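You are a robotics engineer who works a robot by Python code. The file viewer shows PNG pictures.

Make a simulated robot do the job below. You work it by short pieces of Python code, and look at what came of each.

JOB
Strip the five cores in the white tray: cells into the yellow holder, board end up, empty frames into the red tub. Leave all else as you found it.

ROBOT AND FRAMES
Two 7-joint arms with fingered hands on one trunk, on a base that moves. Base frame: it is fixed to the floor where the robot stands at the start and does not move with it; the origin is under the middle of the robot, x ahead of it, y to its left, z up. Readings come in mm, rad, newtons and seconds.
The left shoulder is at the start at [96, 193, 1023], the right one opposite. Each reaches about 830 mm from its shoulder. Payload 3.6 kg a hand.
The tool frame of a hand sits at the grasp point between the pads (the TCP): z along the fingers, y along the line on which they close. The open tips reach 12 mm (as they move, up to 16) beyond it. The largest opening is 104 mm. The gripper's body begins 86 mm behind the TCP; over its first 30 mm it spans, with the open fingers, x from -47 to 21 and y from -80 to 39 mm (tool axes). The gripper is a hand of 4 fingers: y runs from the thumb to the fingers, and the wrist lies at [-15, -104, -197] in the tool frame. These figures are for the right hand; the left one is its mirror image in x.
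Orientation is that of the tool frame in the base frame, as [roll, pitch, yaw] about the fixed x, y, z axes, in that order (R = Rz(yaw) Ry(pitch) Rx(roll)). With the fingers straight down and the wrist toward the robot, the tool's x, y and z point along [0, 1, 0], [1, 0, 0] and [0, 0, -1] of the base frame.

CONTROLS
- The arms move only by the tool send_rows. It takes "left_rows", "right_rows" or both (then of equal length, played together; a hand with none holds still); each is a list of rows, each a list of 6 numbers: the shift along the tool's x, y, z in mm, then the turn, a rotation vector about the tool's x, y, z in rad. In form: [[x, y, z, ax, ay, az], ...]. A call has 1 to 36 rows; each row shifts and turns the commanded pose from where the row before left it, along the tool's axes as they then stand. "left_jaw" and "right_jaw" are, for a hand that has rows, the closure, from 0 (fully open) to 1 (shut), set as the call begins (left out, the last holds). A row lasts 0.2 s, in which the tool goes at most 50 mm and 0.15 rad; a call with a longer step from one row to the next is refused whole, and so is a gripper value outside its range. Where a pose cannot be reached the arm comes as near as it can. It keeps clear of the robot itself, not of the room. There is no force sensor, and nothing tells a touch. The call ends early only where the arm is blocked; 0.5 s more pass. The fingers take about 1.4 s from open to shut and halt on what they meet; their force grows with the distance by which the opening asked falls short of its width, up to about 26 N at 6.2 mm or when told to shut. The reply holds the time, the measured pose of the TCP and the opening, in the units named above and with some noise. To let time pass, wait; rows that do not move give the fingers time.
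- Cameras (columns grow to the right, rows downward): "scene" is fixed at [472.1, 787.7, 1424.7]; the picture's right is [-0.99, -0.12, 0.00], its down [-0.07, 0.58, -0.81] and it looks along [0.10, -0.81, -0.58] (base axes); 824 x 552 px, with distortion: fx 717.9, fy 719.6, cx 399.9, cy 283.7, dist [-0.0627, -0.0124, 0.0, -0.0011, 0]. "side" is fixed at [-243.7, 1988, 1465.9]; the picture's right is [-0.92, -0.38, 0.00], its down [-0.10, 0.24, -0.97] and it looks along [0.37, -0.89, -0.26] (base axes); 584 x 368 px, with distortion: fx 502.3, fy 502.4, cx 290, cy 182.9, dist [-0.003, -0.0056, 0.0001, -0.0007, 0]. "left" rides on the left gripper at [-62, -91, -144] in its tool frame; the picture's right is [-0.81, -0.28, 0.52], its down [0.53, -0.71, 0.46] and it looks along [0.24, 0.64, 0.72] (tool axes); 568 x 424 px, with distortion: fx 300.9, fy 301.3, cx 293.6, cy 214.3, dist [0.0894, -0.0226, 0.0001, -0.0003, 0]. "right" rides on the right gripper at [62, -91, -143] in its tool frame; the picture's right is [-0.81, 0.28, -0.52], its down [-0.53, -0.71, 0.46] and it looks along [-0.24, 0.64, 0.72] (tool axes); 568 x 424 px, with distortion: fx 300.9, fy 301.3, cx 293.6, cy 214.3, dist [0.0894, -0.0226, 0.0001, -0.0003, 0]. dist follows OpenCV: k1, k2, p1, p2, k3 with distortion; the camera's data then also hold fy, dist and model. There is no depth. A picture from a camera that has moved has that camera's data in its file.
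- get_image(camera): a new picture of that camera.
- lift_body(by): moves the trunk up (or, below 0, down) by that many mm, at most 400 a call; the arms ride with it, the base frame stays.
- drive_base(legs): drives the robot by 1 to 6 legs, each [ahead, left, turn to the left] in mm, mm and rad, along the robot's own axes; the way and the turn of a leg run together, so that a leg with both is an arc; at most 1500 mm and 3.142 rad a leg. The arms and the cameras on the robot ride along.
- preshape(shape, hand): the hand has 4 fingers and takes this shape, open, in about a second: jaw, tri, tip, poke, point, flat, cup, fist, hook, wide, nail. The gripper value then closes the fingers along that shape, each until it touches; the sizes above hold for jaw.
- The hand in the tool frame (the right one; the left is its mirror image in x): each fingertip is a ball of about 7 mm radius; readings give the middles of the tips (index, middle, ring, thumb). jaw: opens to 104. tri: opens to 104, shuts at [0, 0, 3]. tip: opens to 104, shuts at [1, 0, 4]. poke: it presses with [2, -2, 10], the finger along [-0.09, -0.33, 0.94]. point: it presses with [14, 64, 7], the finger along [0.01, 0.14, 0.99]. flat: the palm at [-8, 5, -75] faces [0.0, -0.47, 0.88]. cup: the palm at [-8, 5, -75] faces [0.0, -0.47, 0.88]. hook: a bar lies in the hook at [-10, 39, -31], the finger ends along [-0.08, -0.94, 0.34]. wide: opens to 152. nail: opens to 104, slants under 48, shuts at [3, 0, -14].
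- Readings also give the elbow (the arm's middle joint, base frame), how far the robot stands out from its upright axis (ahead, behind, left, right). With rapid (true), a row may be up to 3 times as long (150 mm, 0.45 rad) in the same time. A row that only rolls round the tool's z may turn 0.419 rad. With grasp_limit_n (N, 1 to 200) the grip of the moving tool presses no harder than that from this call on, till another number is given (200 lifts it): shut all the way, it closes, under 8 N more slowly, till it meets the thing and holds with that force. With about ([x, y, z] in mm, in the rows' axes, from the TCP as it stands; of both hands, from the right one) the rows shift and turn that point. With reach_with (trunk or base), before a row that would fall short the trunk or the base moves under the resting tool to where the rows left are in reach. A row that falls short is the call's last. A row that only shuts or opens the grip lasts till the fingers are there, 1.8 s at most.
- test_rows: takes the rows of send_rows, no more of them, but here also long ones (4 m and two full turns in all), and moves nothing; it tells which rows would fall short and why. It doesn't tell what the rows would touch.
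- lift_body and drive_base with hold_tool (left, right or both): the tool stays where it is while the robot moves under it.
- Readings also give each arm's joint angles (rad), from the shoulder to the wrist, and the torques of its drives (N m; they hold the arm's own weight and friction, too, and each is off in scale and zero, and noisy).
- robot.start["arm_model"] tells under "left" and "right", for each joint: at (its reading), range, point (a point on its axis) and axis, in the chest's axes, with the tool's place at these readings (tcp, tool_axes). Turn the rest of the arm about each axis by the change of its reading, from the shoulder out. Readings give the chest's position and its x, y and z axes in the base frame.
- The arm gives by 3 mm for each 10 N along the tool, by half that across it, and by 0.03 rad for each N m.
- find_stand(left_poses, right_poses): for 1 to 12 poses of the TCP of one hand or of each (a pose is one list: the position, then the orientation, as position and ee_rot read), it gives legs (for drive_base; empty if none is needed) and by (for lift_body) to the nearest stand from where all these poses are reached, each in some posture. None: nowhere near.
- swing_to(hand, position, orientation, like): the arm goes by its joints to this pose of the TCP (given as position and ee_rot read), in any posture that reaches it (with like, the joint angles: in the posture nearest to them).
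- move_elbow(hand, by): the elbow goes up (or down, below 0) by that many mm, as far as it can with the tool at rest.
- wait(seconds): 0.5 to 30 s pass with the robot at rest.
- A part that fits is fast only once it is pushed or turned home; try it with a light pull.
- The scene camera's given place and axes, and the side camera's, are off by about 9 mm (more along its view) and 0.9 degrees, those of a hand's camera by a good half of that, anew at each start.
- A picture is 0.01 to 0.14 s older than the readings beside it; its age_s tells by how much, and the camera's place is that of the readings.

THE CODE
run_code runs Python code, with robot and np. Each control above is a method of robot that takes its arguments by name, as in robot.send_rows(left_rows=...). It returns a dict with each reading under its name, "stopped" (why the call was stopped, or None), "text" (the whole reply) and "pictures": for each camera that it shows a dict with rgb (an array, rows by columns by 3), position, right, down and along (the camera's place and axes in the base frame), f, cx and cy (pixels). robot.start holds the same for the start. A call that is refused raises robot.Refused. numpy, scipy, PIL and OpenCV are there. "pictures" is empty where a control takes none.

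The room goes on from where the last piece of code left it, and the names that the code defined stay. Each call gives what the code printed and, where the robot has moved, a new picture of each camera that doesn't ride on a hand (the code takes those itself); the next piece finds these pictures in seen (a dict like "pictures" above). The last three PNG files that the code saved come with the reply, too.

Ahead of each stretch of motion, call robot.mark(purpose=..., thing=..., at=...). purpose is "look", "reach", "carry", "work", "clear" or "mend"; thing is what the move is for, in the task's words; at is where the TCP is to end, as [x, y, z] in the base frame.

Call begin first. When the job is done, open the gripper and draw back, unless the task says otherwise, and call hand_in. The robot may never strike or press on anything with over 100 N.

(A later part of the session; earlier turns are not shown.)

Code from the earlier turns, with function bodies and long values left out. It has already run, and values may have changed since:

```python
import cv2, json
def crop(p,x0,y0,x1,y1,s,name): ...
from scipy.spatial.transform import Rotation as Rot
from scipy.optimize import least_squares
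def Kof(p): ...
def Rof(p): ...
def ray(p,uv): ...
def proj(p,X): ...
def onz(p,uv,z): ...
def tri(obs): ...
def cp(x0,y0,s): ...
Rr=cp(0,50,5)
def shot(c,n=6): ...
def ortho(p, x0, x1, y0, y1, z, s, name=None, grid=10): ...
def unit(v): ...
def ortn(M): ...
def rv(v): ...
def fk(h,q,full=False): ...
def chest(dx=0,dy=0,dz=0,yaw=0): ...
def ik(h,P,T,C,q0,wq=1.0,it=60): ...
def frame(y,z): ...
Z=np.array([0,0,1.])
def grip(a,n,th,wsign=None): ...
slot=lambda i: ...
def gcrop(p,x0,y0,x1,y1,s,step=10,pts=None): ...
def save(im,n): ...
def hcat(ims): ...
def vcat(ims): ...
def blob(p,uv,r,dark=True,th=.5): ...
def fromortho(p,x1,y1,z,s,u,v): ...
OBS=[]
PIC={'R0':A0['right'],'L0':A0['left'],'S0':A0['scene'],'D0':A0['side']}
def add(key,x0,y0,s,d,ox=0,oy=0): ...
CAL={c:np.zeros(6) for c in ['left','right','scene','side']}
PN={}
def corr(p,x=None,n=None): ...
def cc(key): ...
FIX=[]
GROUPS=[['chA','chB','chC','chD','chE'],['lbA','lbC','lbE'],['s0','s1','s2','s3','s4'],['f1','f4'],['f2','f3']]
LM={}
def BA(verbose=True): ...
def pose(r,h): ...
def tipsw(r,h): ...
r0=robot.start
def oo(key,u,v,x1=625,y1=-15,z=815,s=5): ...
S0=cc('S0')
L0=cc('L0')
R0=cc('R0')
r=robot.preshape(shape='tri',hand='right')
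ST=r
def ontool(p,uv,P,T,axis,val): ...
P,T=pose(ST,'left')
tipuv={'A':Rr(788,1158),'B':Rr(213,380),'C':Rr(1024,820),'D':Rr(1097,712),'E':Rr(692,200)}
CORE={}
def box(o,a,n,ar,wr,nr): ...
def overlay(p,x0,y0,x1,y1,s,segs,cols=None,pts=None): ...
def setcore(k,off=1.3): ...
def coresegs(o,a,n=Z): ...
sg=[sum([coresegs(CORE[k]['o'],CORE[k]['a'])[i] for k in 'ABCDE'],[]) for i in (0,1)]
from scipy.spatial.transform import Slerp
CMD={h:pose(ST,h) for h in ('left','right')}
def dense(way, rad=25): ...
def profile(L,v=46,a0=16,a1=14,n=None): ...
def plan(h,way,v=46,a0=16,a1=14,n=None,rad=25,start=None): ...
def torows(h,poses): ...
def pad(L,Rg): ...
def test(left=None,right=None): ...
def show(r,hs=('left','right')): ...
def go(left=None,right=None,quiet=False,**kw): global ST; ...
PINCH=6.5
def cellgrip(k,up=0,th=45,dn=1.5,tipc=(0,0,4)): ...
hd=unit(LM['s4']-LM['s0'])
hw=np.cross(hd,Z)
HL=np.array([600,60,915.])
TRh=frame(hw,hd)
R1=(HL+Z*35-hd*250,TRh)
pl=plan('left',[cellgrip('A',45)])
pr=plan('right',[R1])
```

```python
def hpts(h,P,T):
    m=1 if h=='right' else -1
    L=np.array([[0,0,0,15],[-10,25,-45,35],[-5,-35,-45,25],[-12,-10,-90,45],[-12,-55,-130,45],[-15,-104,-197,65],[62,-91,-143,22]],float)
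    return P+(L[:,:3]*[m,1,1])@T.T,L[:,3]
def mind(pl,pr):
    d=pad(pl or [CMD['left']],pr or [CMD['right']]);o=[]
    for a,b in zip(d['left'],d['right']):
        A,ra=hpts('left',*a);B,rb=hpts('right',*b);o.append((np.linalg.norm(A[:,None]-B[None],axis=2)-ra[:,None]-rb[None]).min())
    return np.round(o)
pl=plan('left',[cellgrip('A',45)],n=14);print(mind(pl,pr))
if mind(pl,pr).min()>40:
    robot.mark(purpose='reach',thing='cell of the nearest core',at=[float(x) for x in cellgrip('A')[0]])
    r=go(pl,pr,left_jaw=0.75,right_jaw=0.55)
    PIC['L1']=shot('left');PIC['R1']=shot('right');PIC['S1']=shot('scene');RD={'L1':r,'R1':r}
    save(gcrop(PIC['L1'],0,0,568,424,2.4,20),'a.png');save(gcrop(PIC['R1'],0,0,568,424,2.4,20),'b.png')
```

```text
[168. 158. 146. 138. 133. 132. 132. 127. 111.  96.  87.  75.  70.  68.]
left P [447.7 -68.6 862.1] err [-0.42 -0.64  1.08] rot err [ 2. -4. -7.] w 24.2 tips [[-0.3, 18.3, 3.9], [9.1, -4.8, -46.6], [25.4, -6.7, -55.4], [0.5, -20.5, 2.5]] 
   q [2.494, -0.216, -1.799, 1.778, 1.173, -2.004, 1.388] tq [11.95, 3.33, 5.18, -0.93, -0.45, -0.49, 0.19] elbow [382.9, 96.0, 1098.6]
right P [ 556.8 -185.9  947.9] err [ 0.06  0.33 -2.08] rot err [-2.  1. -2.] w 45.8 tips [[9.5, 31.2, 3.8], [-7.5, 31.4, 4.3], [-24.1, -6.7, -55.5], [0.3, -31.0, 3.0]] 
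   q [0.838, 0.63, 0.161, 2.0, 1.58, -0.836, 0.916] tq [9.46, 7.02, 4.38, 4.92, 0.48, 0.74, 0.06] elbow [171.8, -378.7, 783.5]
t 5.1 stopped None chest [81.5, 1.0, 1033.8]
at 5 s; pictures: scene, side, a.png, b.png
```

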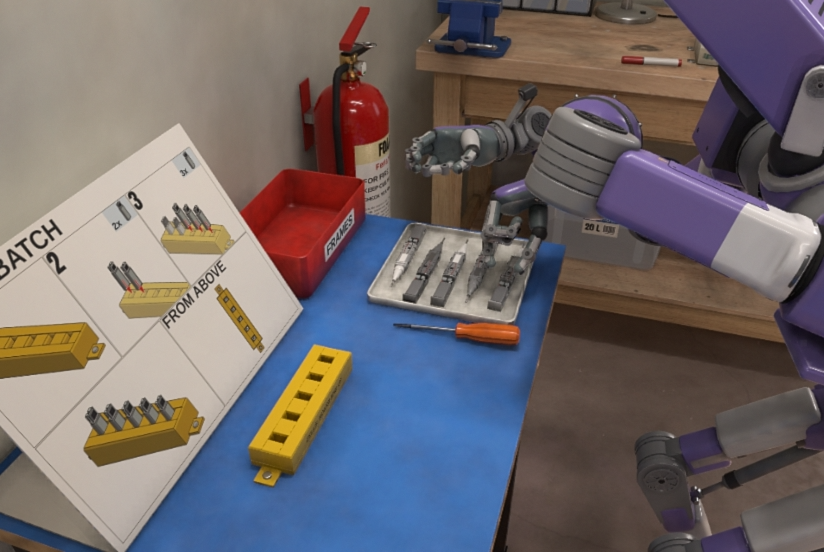

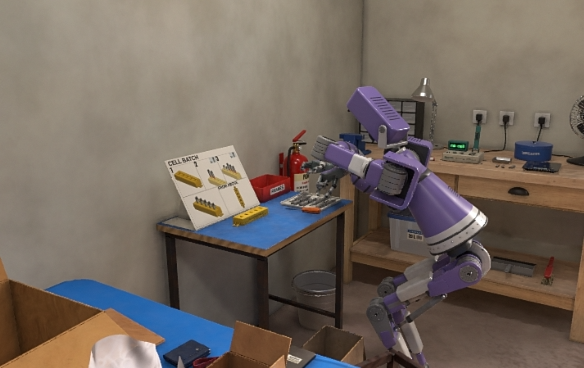

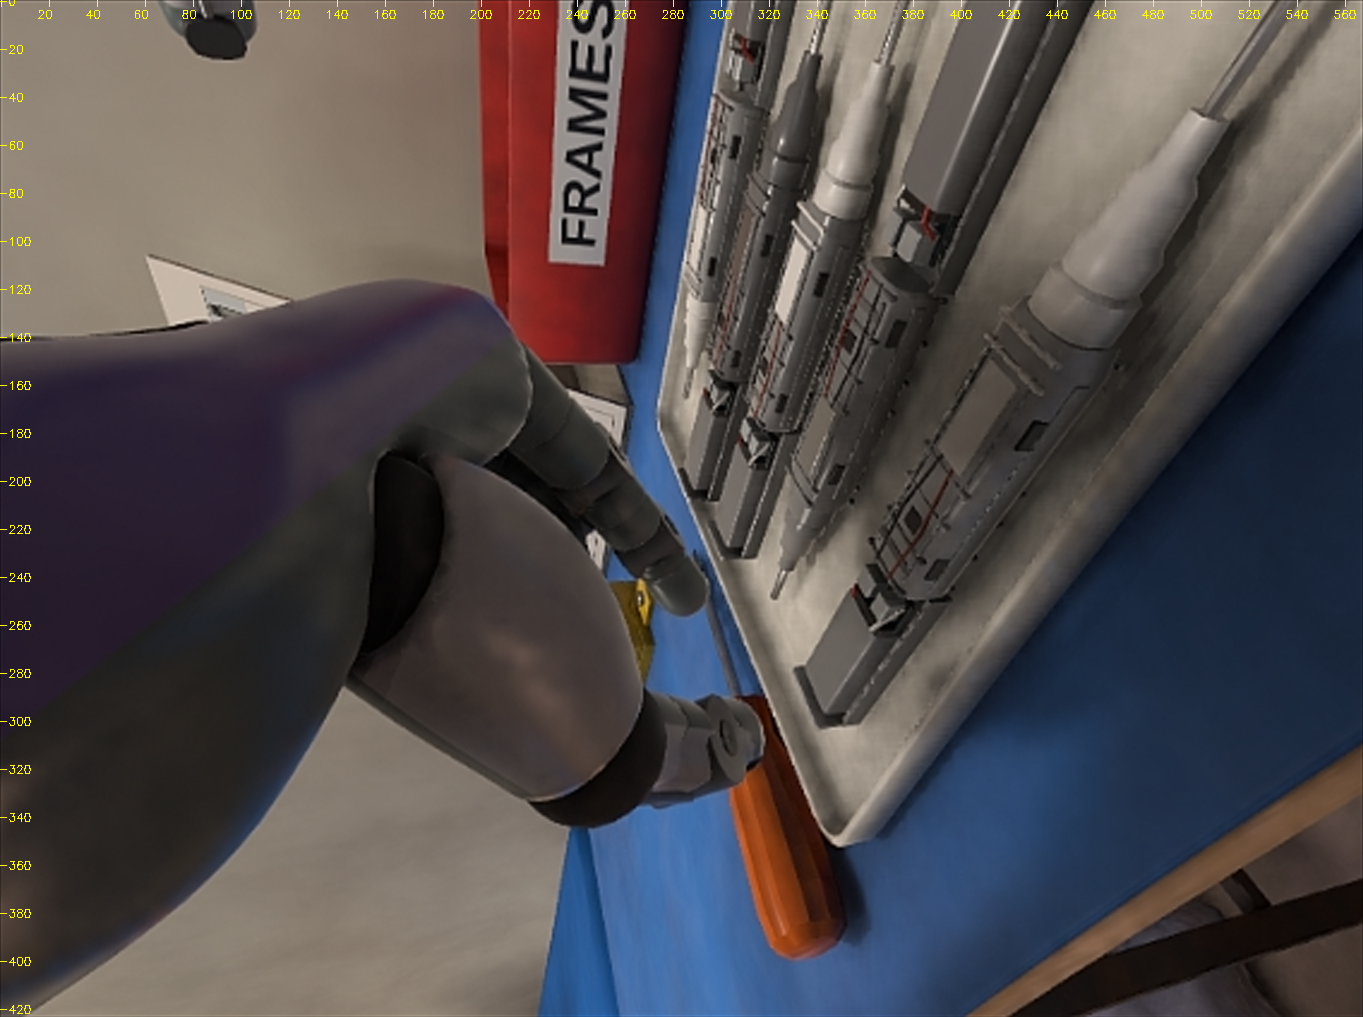

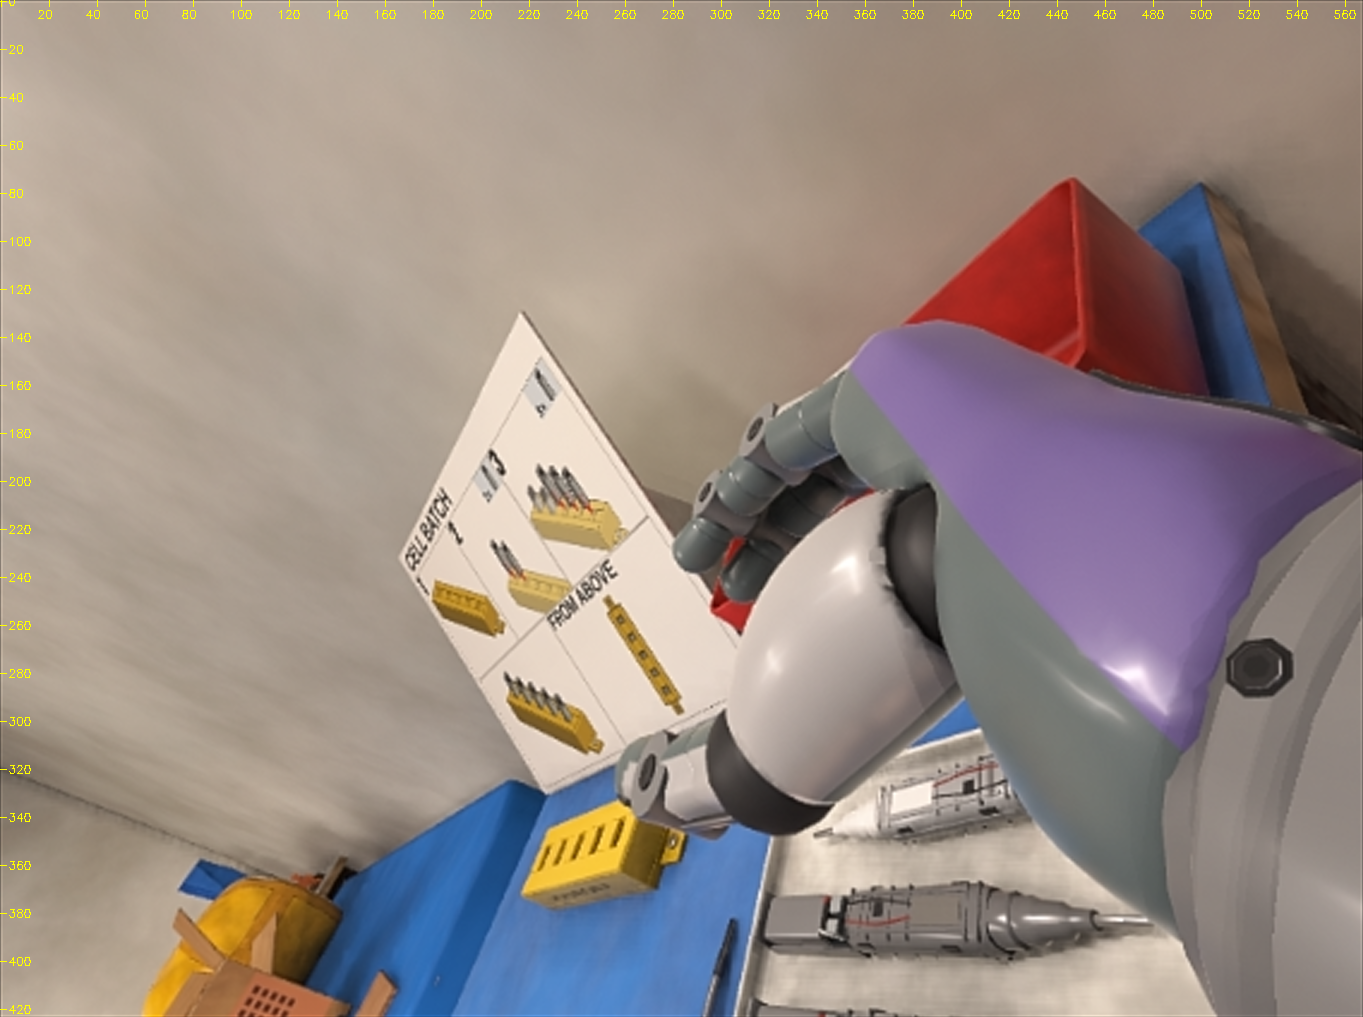

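```python
def lmcrop(key,x0,y0,x1,y1,s):
    p=cc(key);names=list(LM);uv=proj(p,np.array([LM[k] for k in names]))
    im=gcrop(p,x0,y0,x1,y1,s,pts=uv)
    for k,(u,v) in zip(names,uv):
        if x0<u<x1 and y0<v<y1: cv2.putText(im,k,(int((u-x0)*s)+10,int((v-y0)*s)-4),0,.4,(0,255,0),1)
    return im
save(lmcrop('L1',215,0,450,190,6),'a.png');save(lmcrop('L1',270,170,450,320,8),'b.png')
save(hcat([lmcrop('R1',210,200,300,385,6),lmcrop('R1',310,300,440,424,6)]),'c.png')
```

```text
at 5 s; pictures: a.png, b.png, c.png
```

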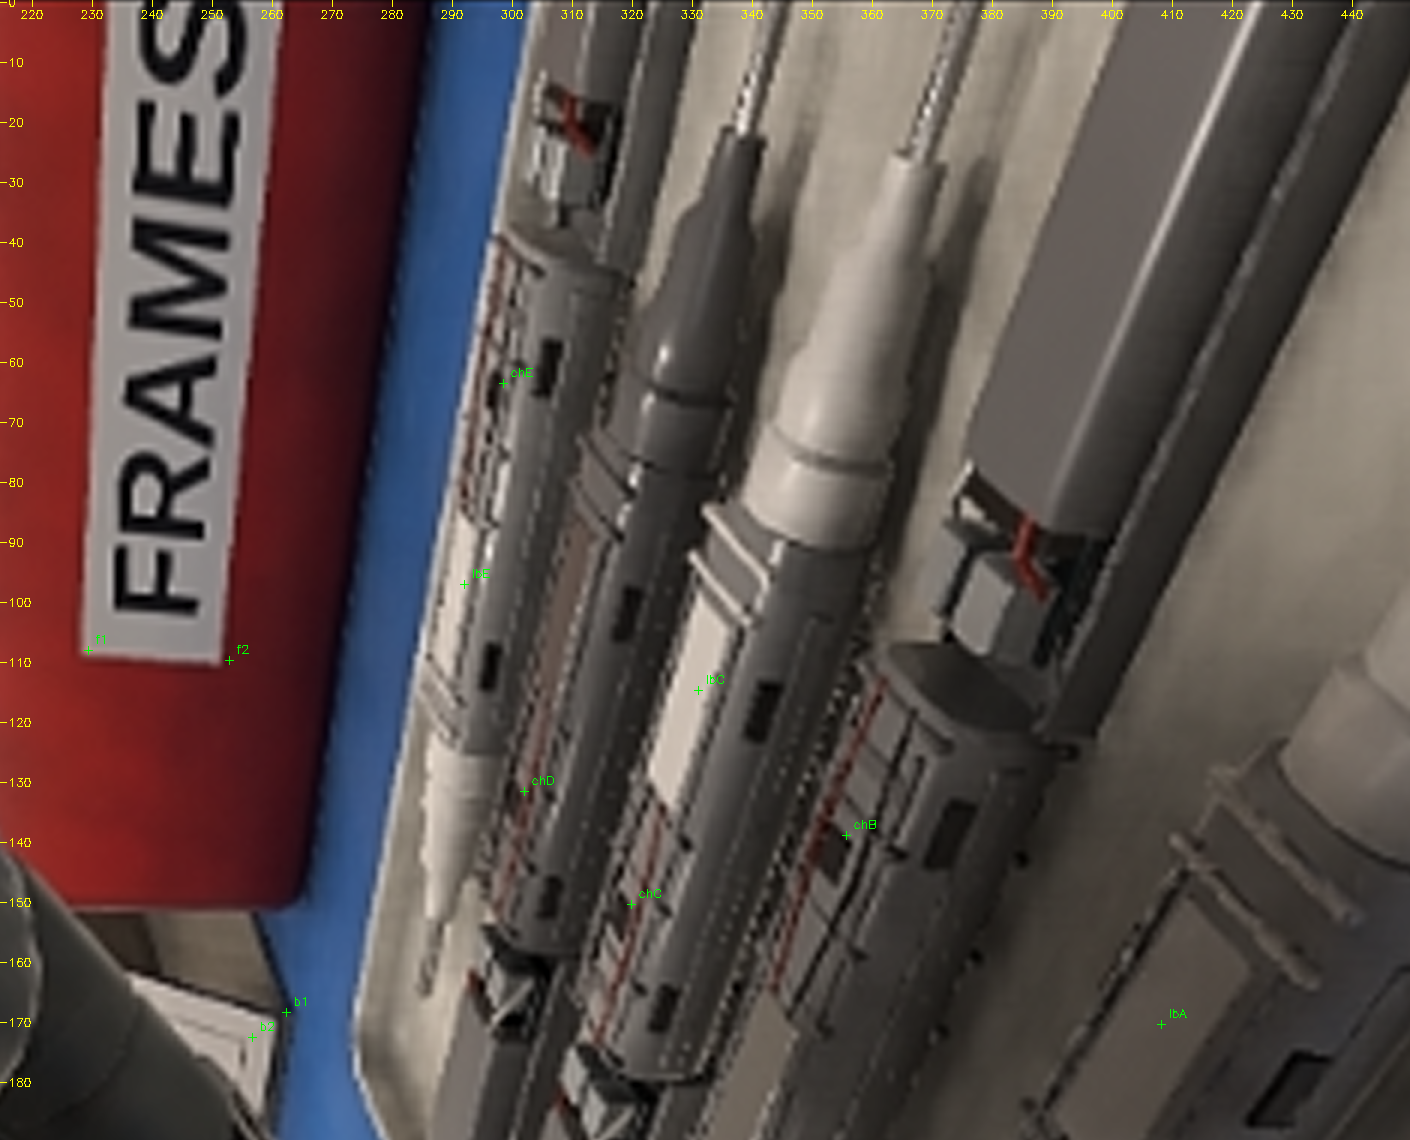

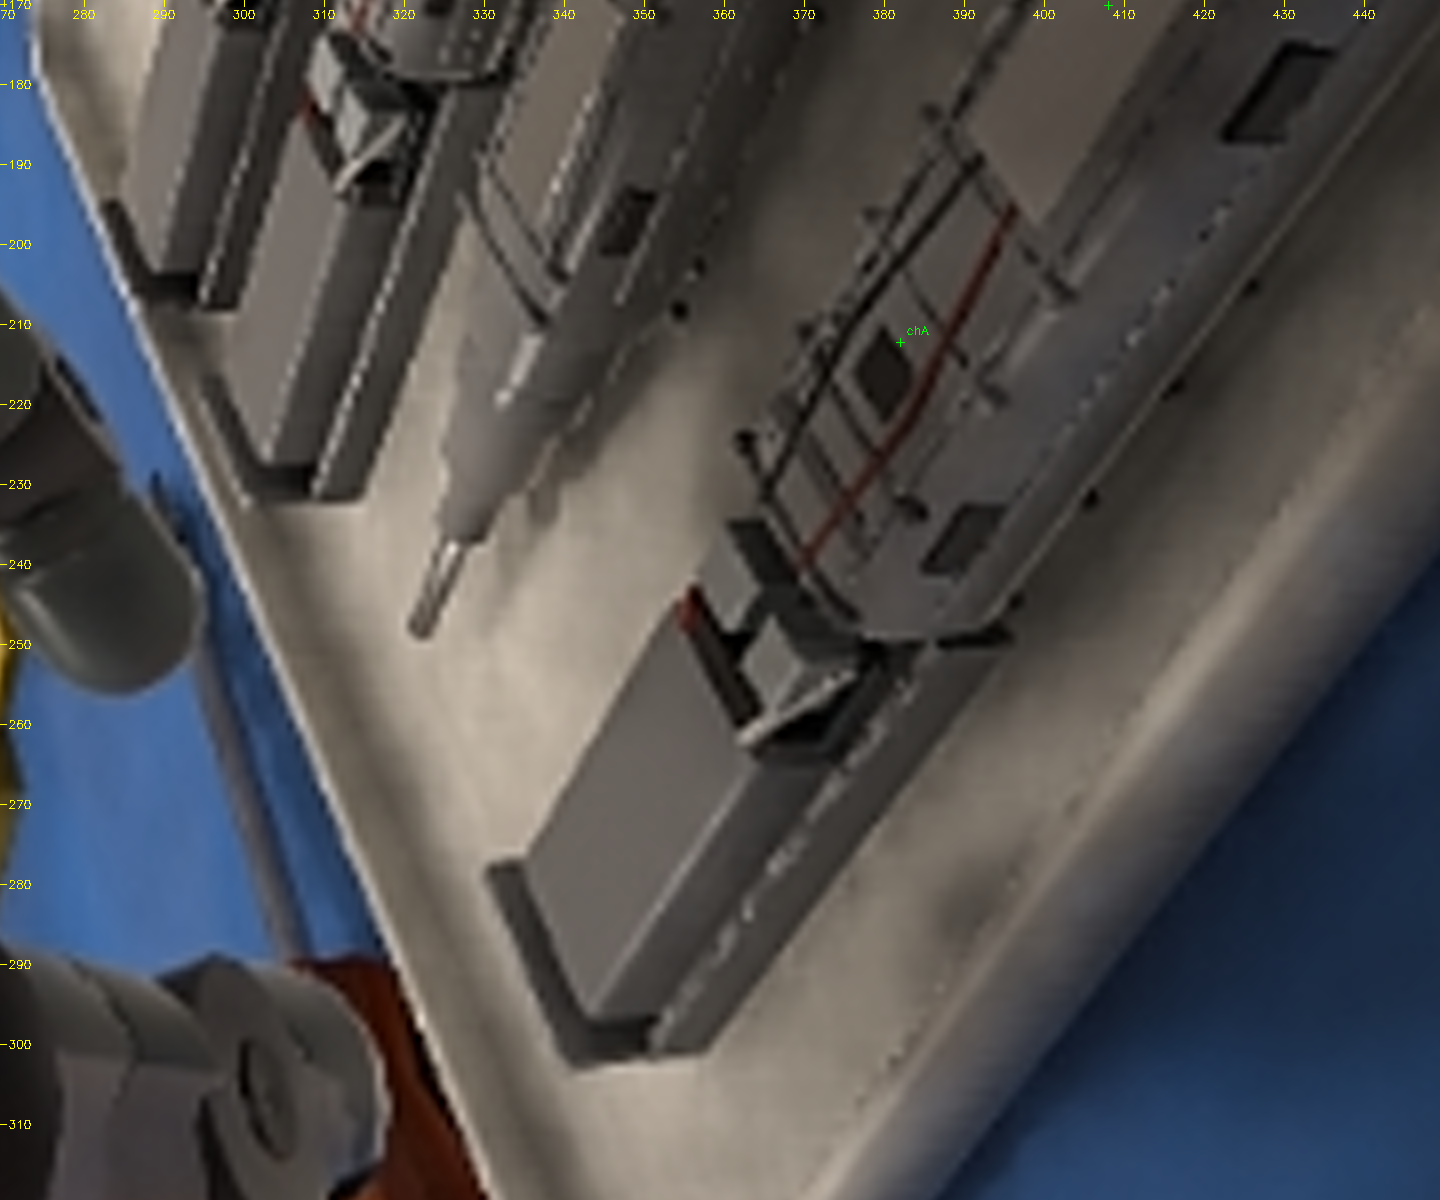

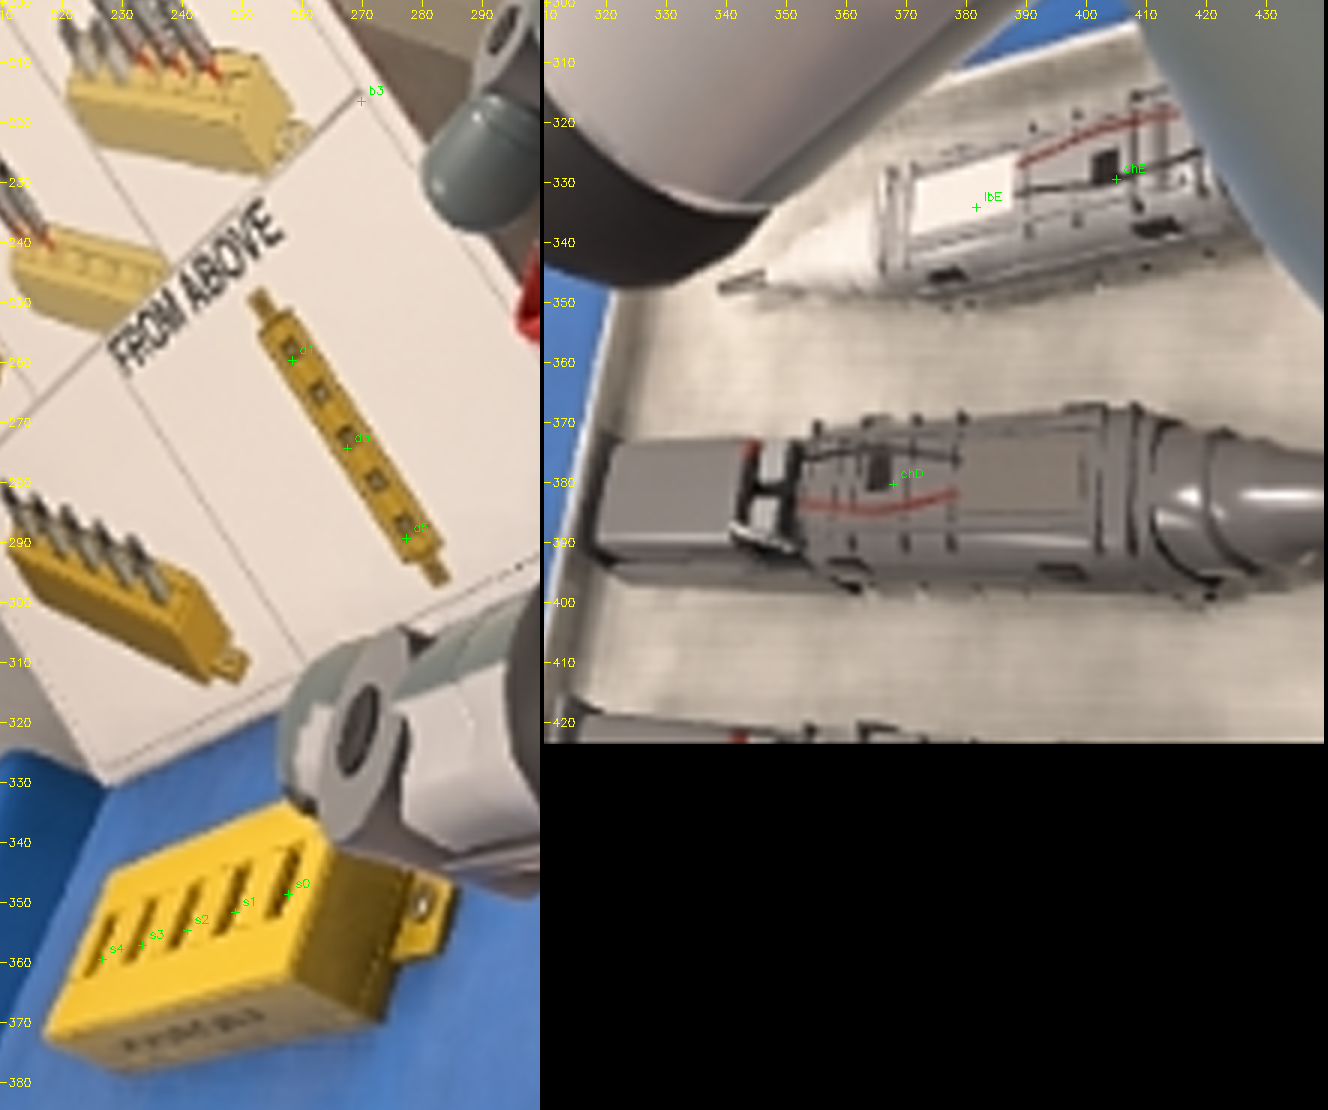

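```python
add('L1',215,0,6,dict(f1=(81,657),f2=(221,664),b1=(277,1019),b2=(246,1044),chE=(494,396),chB=(827,850),lbC=(691,701)))
add('L1',270,170,8,dict(chA=(884,374)))
add('R1',210,200,6,dict(b3=(360,90),d1=(289,350),d3=(347,437),d5=(404,527),s0=(285,881),s1=(232,900),s2=(185,917),s3=(140,931),s4=(100,944)))
add('R1',310,300,6,dict(chE=(1105,165),chD=(879,473),lbE=(965,195)),544)
# dark side marks
def addb(key,name,uv,r=7):
    b=blob(PIC[key],uv,r,True,.5);print(key,name,b-uv)
    if np.abs(b-uv).max()>1.2:b=np.array(uv)
    OBS[:]=[o for o in OBS if not(o[0]==key and o[1]==name)];OBS.append((key,name,b))
for k,(u,v) in dict(mE1=(711,198),mE2=(512,170),mC1=(413,548),mC2=(602,583),mB1=(603,777),mB2=(398,738),mA1=(410,966),mA2=(592,1012),mD1=(405,350),mD2=(604,391)).items(): addb('R0',k,fromortho(R0,625,-15,815,5,u,v))
for k,(u,v) in dict(mE1=(712,198),mE2=(513,169),mC1=(410,548),mB2=(396,741),mD1=(402,351),mD2=(602,392)).items(): addb('L0',k,fromortho(L0,625,-15,815,5,u,v))
f=cp(215,0,6)
for k,uv in dict(mE1=(547,368),mE2=(490,666),mC1=(662,1008),mC2=(763,711),mB1=(949,835),mD2=(626,614),mD1=(549,897)).items(): addb('L1',k,f(*uv),8)
add('L1',270,170,8,dict(mA1=(963,539),mA2=(1278,94),mB2=(629,222)))
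add('R1',310,300,6,dict(mE1=(1156,228),mE2=(947,276),mD1=(848,567),mD2=(1062,572)),544)
import inspect
src=None
_old=BA
def BA(verbose=True,names_show=None):
    keys=sorted({o[0] for o in OBS}|{o[0] for o in FIX});hk=[k for k in keys if PIC[k]['cam'] in('left','right')]
    cnt={}
    for o in OBS:cnt.setdefault(o[1],[]).append(o)
    gz={k for g in GROUPS for k in g}
    names=[k for k,v in cnt.items() if len({PIC[o[0]]['cam'] if PIC[o[0]]['cam'] in('scene','side') else o[0] for o in v})>1 or k in gz]
    X0=[LM[k] if k in LM else (tri([(cc(o[0]),o[2]) for o in cnt[k]])[0] if len(cnt[k])>1 else onz(cc(cnt[k][0][0]),cnt[k][0][2],830)) for k in names]
    cams=['left','right','scene'];ix={k:i for i,k in enumerate(names)}
    by={k:[o for o in OBS if o[0]==k and o[1] in ix] for k in keys}
    sc=np.array([1,1,1,1e-3,1e-3,1e-3])
    def unpack(v):
        return {c:v[6*i:6*i+6]*sc for i,c in enumerate(cams)},{k:v[18+6*i:24+6*i]*sc for i,k in enumerate(hk)},v[18+6*len(hk):].reshape(-1,3)
    def res(v,show=False):
        cal,pn,X=unpack(v);r=[]
        for k in keys:
            p=corr(PIC[k],cal[PIC[k]['cam']],pn.get(k))
            if by[k]:
                e=proj(p,X[[ix[o[1]] for o in by[k]]])-np.array([o[2] for o in by[k]]);r.append(e.ravel()/.35)
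                if show:print(k,'rms %.2f'%np.sqrt((e**2).mean()),'pn',pn.get(k,np.zeros(6))/sc,[(o[1],x.round(1)) for o,x in zip(by[k],e) if np.abs(x).max()>.8])
            for o in FIX:
                if o[0]==k:
                    pp=corr(PIC[k],cal[PIC[k]['cam']]) if len(o)>4 else p
                    e=proj(pp,o[2])[0]-o[1];r.append(e/o[3])
                    if show:print('  fix',k,e)
        for c in cams:r.append(cal[c]/(np.array([5,5,9,.009,.009,.009]) if c=='scene' else np.array([3,3,5,.006,.006,.006])))
        for k in hk:r.append(pn[k]/np.array([.7,.7,.7,.0018,.0018,.0018]))
        for g in GROUPS:
            z=np.array([X[ix[k],2] for k in g if k in ix])
            if len(z):r.append((z-z.mean())/.15)
        return np.concatenate(r)
    v0=np.r_[np.concatenate([CAL[c]/sc for c in cams]),np.concatenate([PN.get(k,np.zeros(6))/sc for k in hk]),np.ravel(X0)]
    s=least_squares(res,v0,loss='soft_l1',f_scale=2.5,max_nfev=40);cal,pn,X=unpack(s.x);CAL.update(cal);PN.update(pn)
    sd=np.sqrt(np.diag(np.linalg.pinv(s.jac.T@s.jac)))
    for k in names:LM[k]=X[ix[k]]
    if verbose:
        res(s.x,True)
        for i,c in enumerate(cams):print(c,s.x[6*i:6*i+6],'sd',sd[6*i:6*i+6])
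        sX=sd[18+6*len(hk):].reshape(-1,3)
        for k in names:
            if names_show is None or k[:len(names_show[0])] in names_show or k in names_show:print(k,LM[k],sX[ix[k]].round(1))
BA()
r=ST
print('left tips in L1',proj(corr(PIC['L1']),tipsw(r,'left')),'right tips in L1',proj(cc('L1'),tipsw(r,'right')))
print('right tips in R1',proj(corr(PIC['R1']),tipsw(r,'right')))
save(hcat([gcrop(PIC['L1'],250,200,330,340,6,pts=proj(corr(PIC['L1']),tipsw(r,'left'))),gcrop(PIC['R1'],245,200,335,350,6,pts=proj(corr(PIC['R1']),tipsw(r,'right')))]),'a.png')
save(gcrop(PIC['S1'],395,110,555,300,7,pts=proj(cc('S1'),np.vstack([tipsw(r,'left'),tipsw(r,'right')]))),'b.png')
```

```text
R0 mE1 [-0.06  0.04]
R0 mE2 [-0.56  1.99]
R0 mC1 [0.6  1.43]
R0 mC2 [-0.77  1.54]
R0 mB1 [-0.39  0.26]
R0 mB2 [-0.36  0.18]
R0 mA1 [-0.1   0.21]
R0 mA2 [-0.21  0.19]
R0 mD1 [-0.29  1.38]
R0 mD2 [-0.34  1.74]
L0 mE1 [-0.17  0.19]
L0 mE2 [-0.25  1.81]
L0 mC1 [0.58 0.06]
L0 mB2 [-0.13  0.14]
L0 mD1 [1.12 0.18]
L0 mD2 [0.51 0.82]
L1 mE1 [ 0.24 -0.08]
L1 mE2 [0.12 0.18]
L1 mC1 [0.43 0.19]
L1 mC2 [ 0.08 -0.03]
L1 mB1 [ 0.08 -0.02]
L1 mD2 [0.36 0.02]
L1 mD1 [0.35 0.18]
L0 rms 0.19 pn [-0.03  0.53 -0.08 -0.96  0.42  0.62] []
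L1 rms 0.17 pn [ 0.08 -0.39  0.18  0.55 -0.   -0.57] []
R0 rms 0.16 pn [ 0.28 -0.2  -0.08  0.06 -0.07  1.08] []
R1 rms 0.15 pn [-0.08  0.16 -0.04 -0.39 -0.47 -0.73] []
S0 rms 0.19 pn [0. 0. 0. 0. 0. 0.] []
left [ 0.82  2.31  5.52 -4.56  4.9   0.54] sd [1.05 1.84 2.24 2.82 2.26 2.36]
right [ 4.18 -0.61 -7.22 -3.76 -6.51  3.76] sd [1.59 1.83 2.12 2.02 2.91 2.46]
scene [ -3.11  -3.1    3.18   0.55 -12.     0.28] sd [3.47 2.77 3.88 2.57 2.89 2.15]
chE [ 593.15 -153.82  820.02] [2.8 1.  1.1]
chD [ 562.86 -107.48  820.02] [2.7 1.  1.1]
chC [ 523.15 -106.69  820.07] [2.7 1.  1.1]
chB [ 480.4  -130.43  820.18] [2.7 1.  1.1]
chA [ 437.83 -105.82  820.06] [2.6 1.  1.1]
lbE [ 598.59 -126.77  819.72] [2.8 1.  1.1]
lbC [ 517.38 -134.22  819.61] [2.7 1.  1.1]
lbA [ 431.25 -132.82  819.66] [2.6 1.  1.1]
f1 [710.18 -85.55 857.55] [2.9 1.  1.1]
f2 [710.39 -85.74 828.84] [2.9 1.  1.2]
f3 [ 689.42 -204.4   828.86] [2.9 1.1 1.2]
f4 [ 688.79 -203.97  857.56] [2.9 1.1 1.1]
b1 [725.18   0.17 806.3 ] [2.9 1.1 1.2]
b2 [729.95   9.02 812.75] [2.9 1.1 1.2]
b3 [794.73  -3.36 925.69] [3.  1.1 1.1]
d1 [793.12  98.89 888.7 ] [3.  1.3 1.2]
d5 [762.01 105.17 834.08] [3.  1.3 1.3]
d3 [777.76 101.87 861.56] [3.  1.3 1.2]
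s0 [662.8  128.38 830.16] [2.8 1.3 1.3]
s1 [668.7  161.98 830.18] [2.8 1.4 1.3]
s2 [674.41 195.34 830.16] [2.8 1.5 1.3]
s3 [680.58 229.21 830.18] [2.8 1.6 1.3]
s4 [686.63 262.93 830.17] [2.8 1.7 1.3]
mE1 [ 584.33 -158.38  816.01] [2.8 1.  1.1]
mE2 [ 590.02 -118.65  816.09] [2.8 0.9 1.1]
mC1 [514.28 -98.46 816.2 ] [2.7 1.  1.1]
mC2 [ 507.7  -136.19  815.57] [2.8 1.  1.2]
mB1 [ 468.01 -136.43  816.2 ] [2.7 1.  1.2]
mB2 [476.04 -95.21 816.04] [2.7 1.  1.1]
mA1 [430.47 -97.6  815.95] [2.7 1.1 1.2]
mA2 [ 421.35 -134.08  815.68] [2.7 1.1 1.3]
mD1 [553.49 -97.24 816.47] [2.7 0.9 1.1]
mD2 [ 545.48 -136.79  816.07] [2.7 1.  1.1]
left tips in L1 [[284.37 242.44]
 [220.31 250.21]
 [177.73 265.56]
 [300.75 299.81]] right tips in L1 [[  85.54  -30.94]
 [ 120.07  -22.51]
 [ 129.66 -184.36]
 [  88.67   -5.65]]
right tips in R1 [[292.99 226.18]
 [312.47 238.9 ]
 [390.4  268.45]
 [276.02 317.87]]
at 5 s; pictures: a.png, b.png
```

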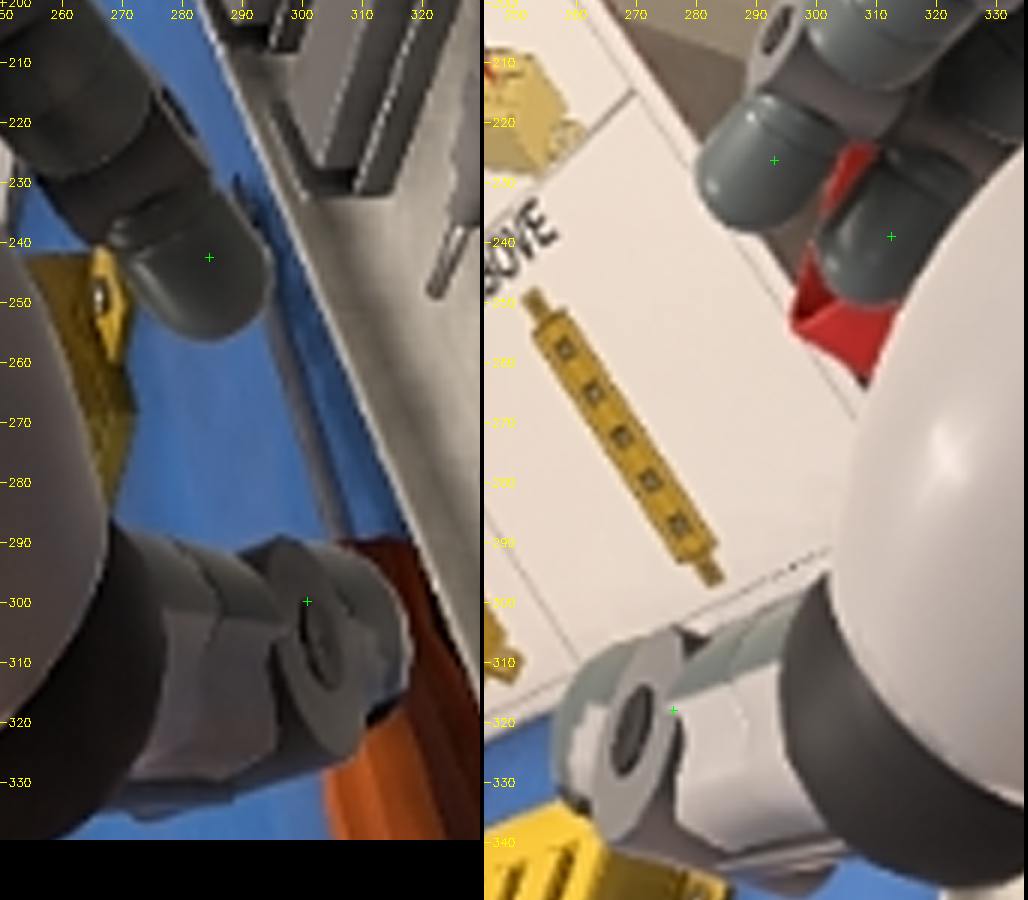

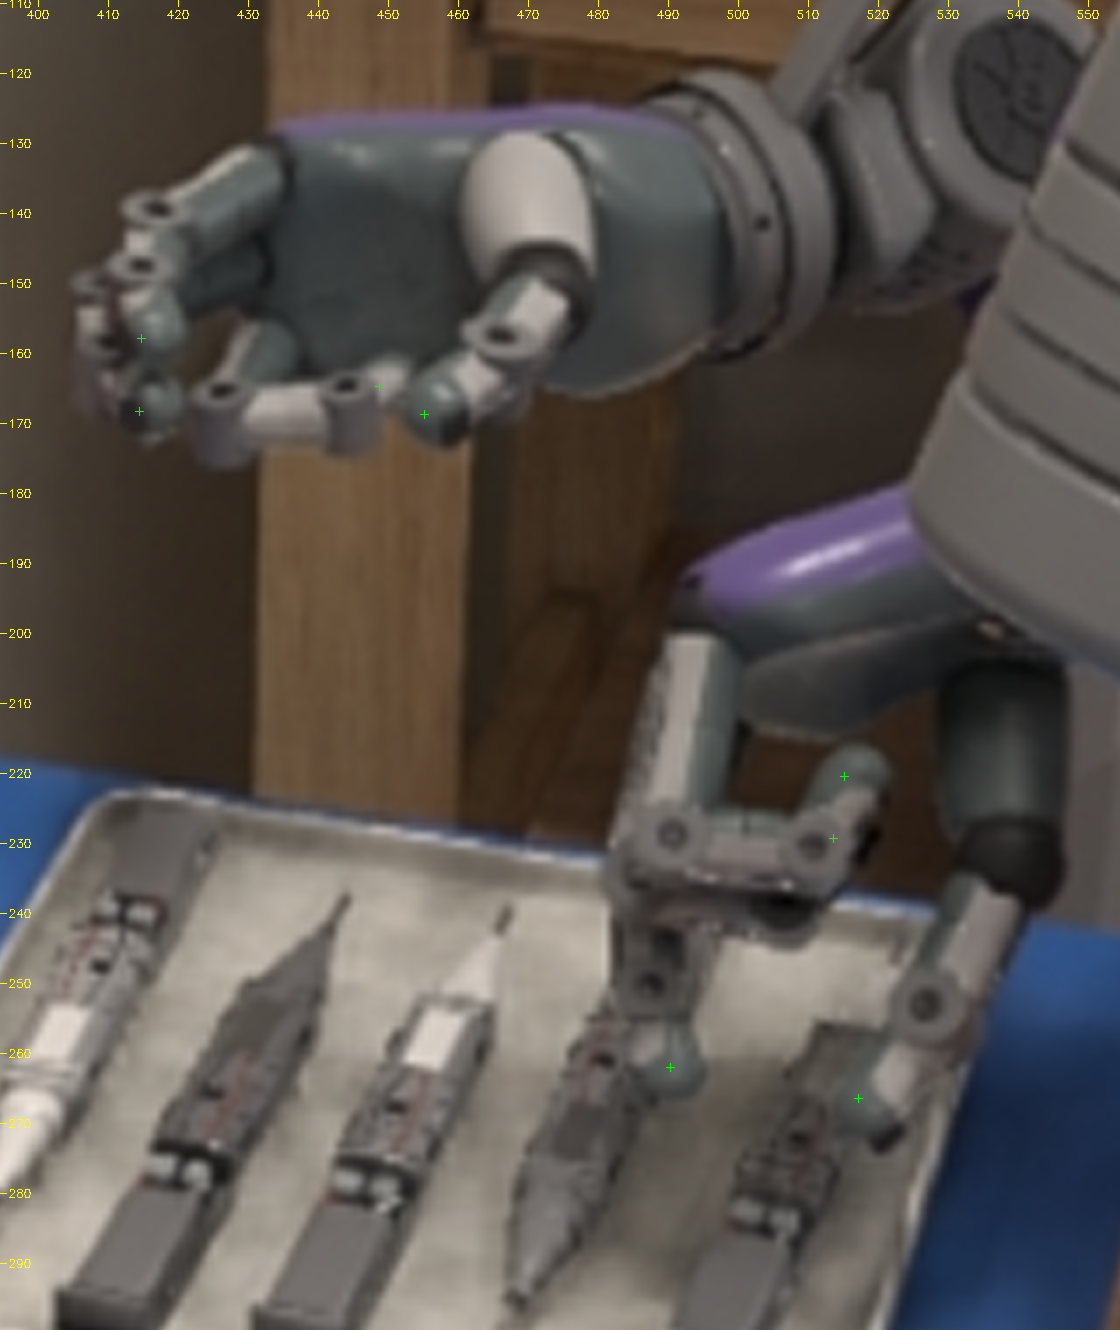

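```python
tl,tr=tipsw(ST,'left'),tipsw(ST,'right');Tl=pose(ST,'left')[1];Tr=pose(ST,'right')[1]
FIX[:]=[('S0',np.array([434.5,208.5]),tipsw(r0,'left')[2],1.0),
 ('S0',np.array([490.3,261.7]),tl[0],1.0),('S0',np.array([518,266.5]),tl[3],1.0),('S0',np.array([517,220.5]),tl[2],1.3),
 ('S0',np.array([416.7,156.5]),tr[0],1.2),('S0',np.array([416,168]),tr[1],1.2),('S0',np.array([456.7,167.5]),tr[3],1.2),
 ('L1',np.array([284.6,246.1]),tl[0]+Tl@[0,-.5,1.5],1.5,1),('R1',np.array([289.3,229.1]),tr[0]+Tr@[0,-.5,1.5],1.8,1),('R1',np.array([309.6,240.9]),tr[1]+Tr@[0,-.5,1.5],1.8,1)]
BA(names_show=['ch','s0','s4'])
L1=cc('L1');R0=cc('R0');L0=cc('L0');R1c=cc('R1');S0=cc('S0')
f=cp(270,170,8);g=cp(475,275,8);gr=cp(0,125,8)
for nm,obs in [('wall near top',[(L1,f(573,1067)),(L0,g(835-684,392))]),('wall far top',[(L1,f(484,868)),(L0,g(750-684,215)),(R0,gr(85,112))]),
  ('comp near',[(L1,f(772,665)),(L0,g(1360-684,242)),(R0,gr(343,507))]),('comp far',[(L1,f(726,585)),(L0,g(1315-684,171)),(R0,gr(417,468))]),('white wire',[(L1,f(746,738)),(R0,gr(266,465))]),('red',[(L1,f(690,615)),(R0,gr(390,420)),(L0,g(1230-684,167))]),('rail end bottom',[(L1,f(1012,640)),(R0,gr(360,640))])]:
    print(nm,*tri(obs))
```

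```text
L0 rms 0.19 pn [-0.21  0.71  0.05 -1.23  0.04  0.53] []
L1 rms 0.17 pn [ 0.14 -0.54  0.05  0.61  0.24 -0.54] []
  fix L1 [ 0.41 -0.22]
R0 rms 0.16 pn [ 0.02 -0.23  0.    0.24 -0.63  0.82] []
R1 rms 0.14 pn [ 0.04  0.17 -0.1  -0.64 -0.21 -0.59] []
  fix R1 [ 0.75 -0.49]
  fix R1 [0.05 0.44]
S0 rms 0.19 pn [0. 0. 0. 0. 0. 0.] []
  fix S0 [0.08 1.15]
  fix S0 [ 1.07 -0.16]
  fix S0 [ 0.35 -0.57]
  fix S0 [-0.64 -0.54]
  fix S0 [-0.84  0.86]
  fix S0 [-0.41 -0.16]
  fix S0 [-0.36  0.77]
left [ 1.23  1.08  6.84 -5.74  5.33 -0.3 ] sd [0.72 0.84 1.04 2.7  2.21 2.28]
right [ 5.45 -1.33 -5.72 -4.42 -7.41  2.44] sd [0.97 0.76 1.08 1.98 2.76 2.34]
scene [ -3.86  -1.53   3.92   1.37 -12.71  -0.77] sd [2.47 2.32 3.36 2.3  2.43 2.02]
chE [ 594.8  -154.1   818.93] [0.7 0.7 0.7]
chD [ 564.44 -107.78  818.92] [0.7 0.7 0.7]
chC [ 524.71 -107.04  818.96] [0.6 0.7 0.7]
chB [ 481.98 -130.84  819.08] [0.7 0.7 0.7]
chA [ 439.34 -106.25  818.96] [0.6 0.7 0.6]
s0 [664.14 128.38 828.83] [0.9 1.  0.9]
s4 [687.78 263.03 828.84] [1.1 1.4 0.9]
wall near top [448.75 -29.05 817.37] [0.66 0.66]
wall far top [468.21 -33.6  817.74] [0.44 0.57 0.29]
comp near [442.19 -79.58 817.49] [0.29 0.14 0.17]
comp far [449.69 -81.15 817.63] [0.43 0.16 0.29]
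white wire [442.75 -71.72 816.9 ] [0.01 0.01]
red [453.3  -75.42 817.05] [0.46 0.43 0.09]
rail end bottom [435.71 -85.38 803.59] [0.15 0.15]
at 5 s; pictures: none, as the robot has not moved
```

```python
def plane(p,o,ex,ey,xr,yr,s,grid=5,lab=5):
    xs=xr[0]+(np.arange(int((xr[1]-xr[0])*s))+.5)/s;ys=yr[1]-(np.arange(int((yr[1]-yr[0])*s))+.5)/s
    X,Y=np.meshgrid(xs,ys);W=o+X.ravel()[:,None]*ex+Y.ravel()[:,None]*ey
    uv=proj(p,W).reshape(X.shape+(2,)).astype(np.float32);im=cv2.remap(p['rgb'],uv[...,0],uv[...,1],cv2.INTER_CUBIC)
    im=np.clip(255*(im/255.)**.75,0,255).astype(np.uint8)
    for x in range(-(-int(xr[0])//grid)*grid,int(xr[1])+1,grid):
        u=int((x-xr[0])*s)
        if x%lab==0:cv2.putText(im,str(x),(u-10,12),0,.38,(255,255,0),1)
        for y in range(-(-int(yr[0])//grid)*grid,int(yr[1])+1,grid):
            v=int((yr[1]-y)*s);cv2.circle(im,(u,v),1,(255,0,0) if x==0 or y==0 else (0,255,0),-1)
    for y in range(-(-int(yr[0])//lab)*lab,int(yr[1])+1,lab):cv2.putText(im,str(y),(2,int((yr[1]-y)*s)+4),0,.38,(255,255,0),1)
    return im
def corewide(k): 
    a=CORE[k]['a'];w=np.cross(a,Z);return w if w[0]>0 else -w
wA=np.array([458.5,-31.3,0]);tA=onz(R0,tipuv['A'],811.2)
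a=tA-wA;a[2]=0;a=unit(a);CORE['A']['a']=a;CORE['A']['o']=np.r_[(wA+a*41.5)[:2],811.7];print(CORE['A'])
o=CORE['A']['o'];w=corewide('A')
ims=[plane(p,o+Z*5,a,w,(-48,25),(-15,15),9) for p in (L0,R0,L1)]
ims2=[plane(L1,o-w*7.3,a,Z,(-48,25),(-15,15),9),plane(L1,o-w*10,a,Z,(-48,25),(-15,15),9),plane(R0,o-w*10,a,Z,(-48,25),(-15,15),9)]
save(hcat([vcat(ims),vcat(ims2)]),'a.png')
```

```text
{'tip': array([ 416.26, -198.79,  811.2 ]), 'chip': array([ 438.86, -105.26,  818.89]), 'o': array([448.53, -71.58, 811.7 ]), 'a': array([-0.24, -0.97,  0.  ])}
at 5 s; pictures: a.png
```

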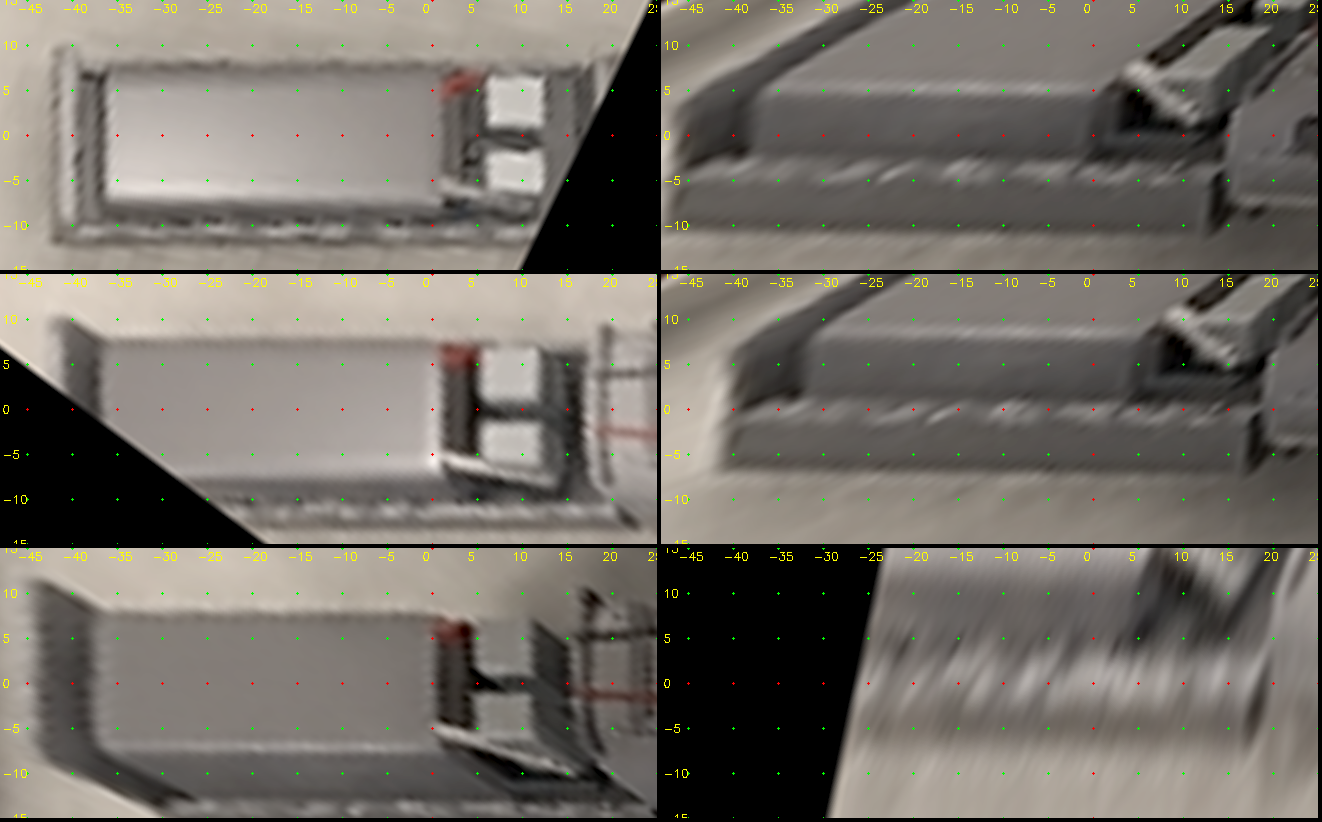

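```python
CORE['A']['o']=CORE['A']['o']+CORE['A']['a']*.8+Z*.4   # shoulder, 5 mm under the cell top
def cellgrip(k,up=0,th=45,dn=2.3,tipc=(0,-.8,3.4),pinch=None):
    o,a=CORE[k]['o'],CORE[k]['a'];T=grip(a,Z,th)@rv([-.03,0,0])
    return (o-a*(pinch or PINCH)+Z*(dn+up)-T@np.array(tipc),T)
P,T=cellgrip('A');print(P,[P+T@np.array(t) for t in [(0,14.3,3.9),(0,-15.9,2.9)]])
pl=plan('left',[(P-[0,0,.4],T)],v=20,a0=10,a1=5);test(pl)
r=go(pl)
PIC['L2']=shot('left');RD['L2']=r
print(tipsw(r,'left'))
def cellsegs(o,a,n=Z): return [box(o,a,n,(-37.3,0),(-7.8,7.8),(-5,5))]
save(overlay(cc('L2'),240,170,380,340,7,cellsegs(CORE['A']['o'],CORE['A']['a']),pts=tipsw(r,'left')),'a.png')
save(gcrop(shot('scene'),470,230,550,320,10),'b.png')
```

```text
[449.99 -68.57 816.82] [array([464.57, -69.65, 814.37]), array([435.22, -62.45, 814.43])]
5 rows: every row is in reach
left fingertips at the last pose, as now bent (base frame): [[469.0, -71.0, 815.0], [438.0, -93.0, 856.0], [436.0, -87.0, 874.0], [430.0, -61.0, 814.0]]
left P [449.6 -67.6 817.5] err [-0.39  0.97  1.08] rot err [0. 3. 2.] w 24.0 tips [[-0.3, 18.3, 3.9], [9.1, -4.8, -46.6], [25.4, -6.7, -55.4], [1.0, -20.1, 2.8]] 
   q [2.36, -0.222, -1.862, 1.784, 1.028, -2.002, 1.41] tq [11.22, 0.45, 5.34, -0.43, -0.3, -0.37, 0.18] elbow [393.1, 96.9, 1063.9]
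t 6.6 stopped None chest [79.9, 0.5, 1036.8]
[[467.98 -69.89 814.86]
 [437.41 -91.78 856.8 ]
 [436.64 -86.07 874.51]
 [430.91 -59.81 815.86]]
at 7 s; pictures: scene, side, a.png, b.png
```

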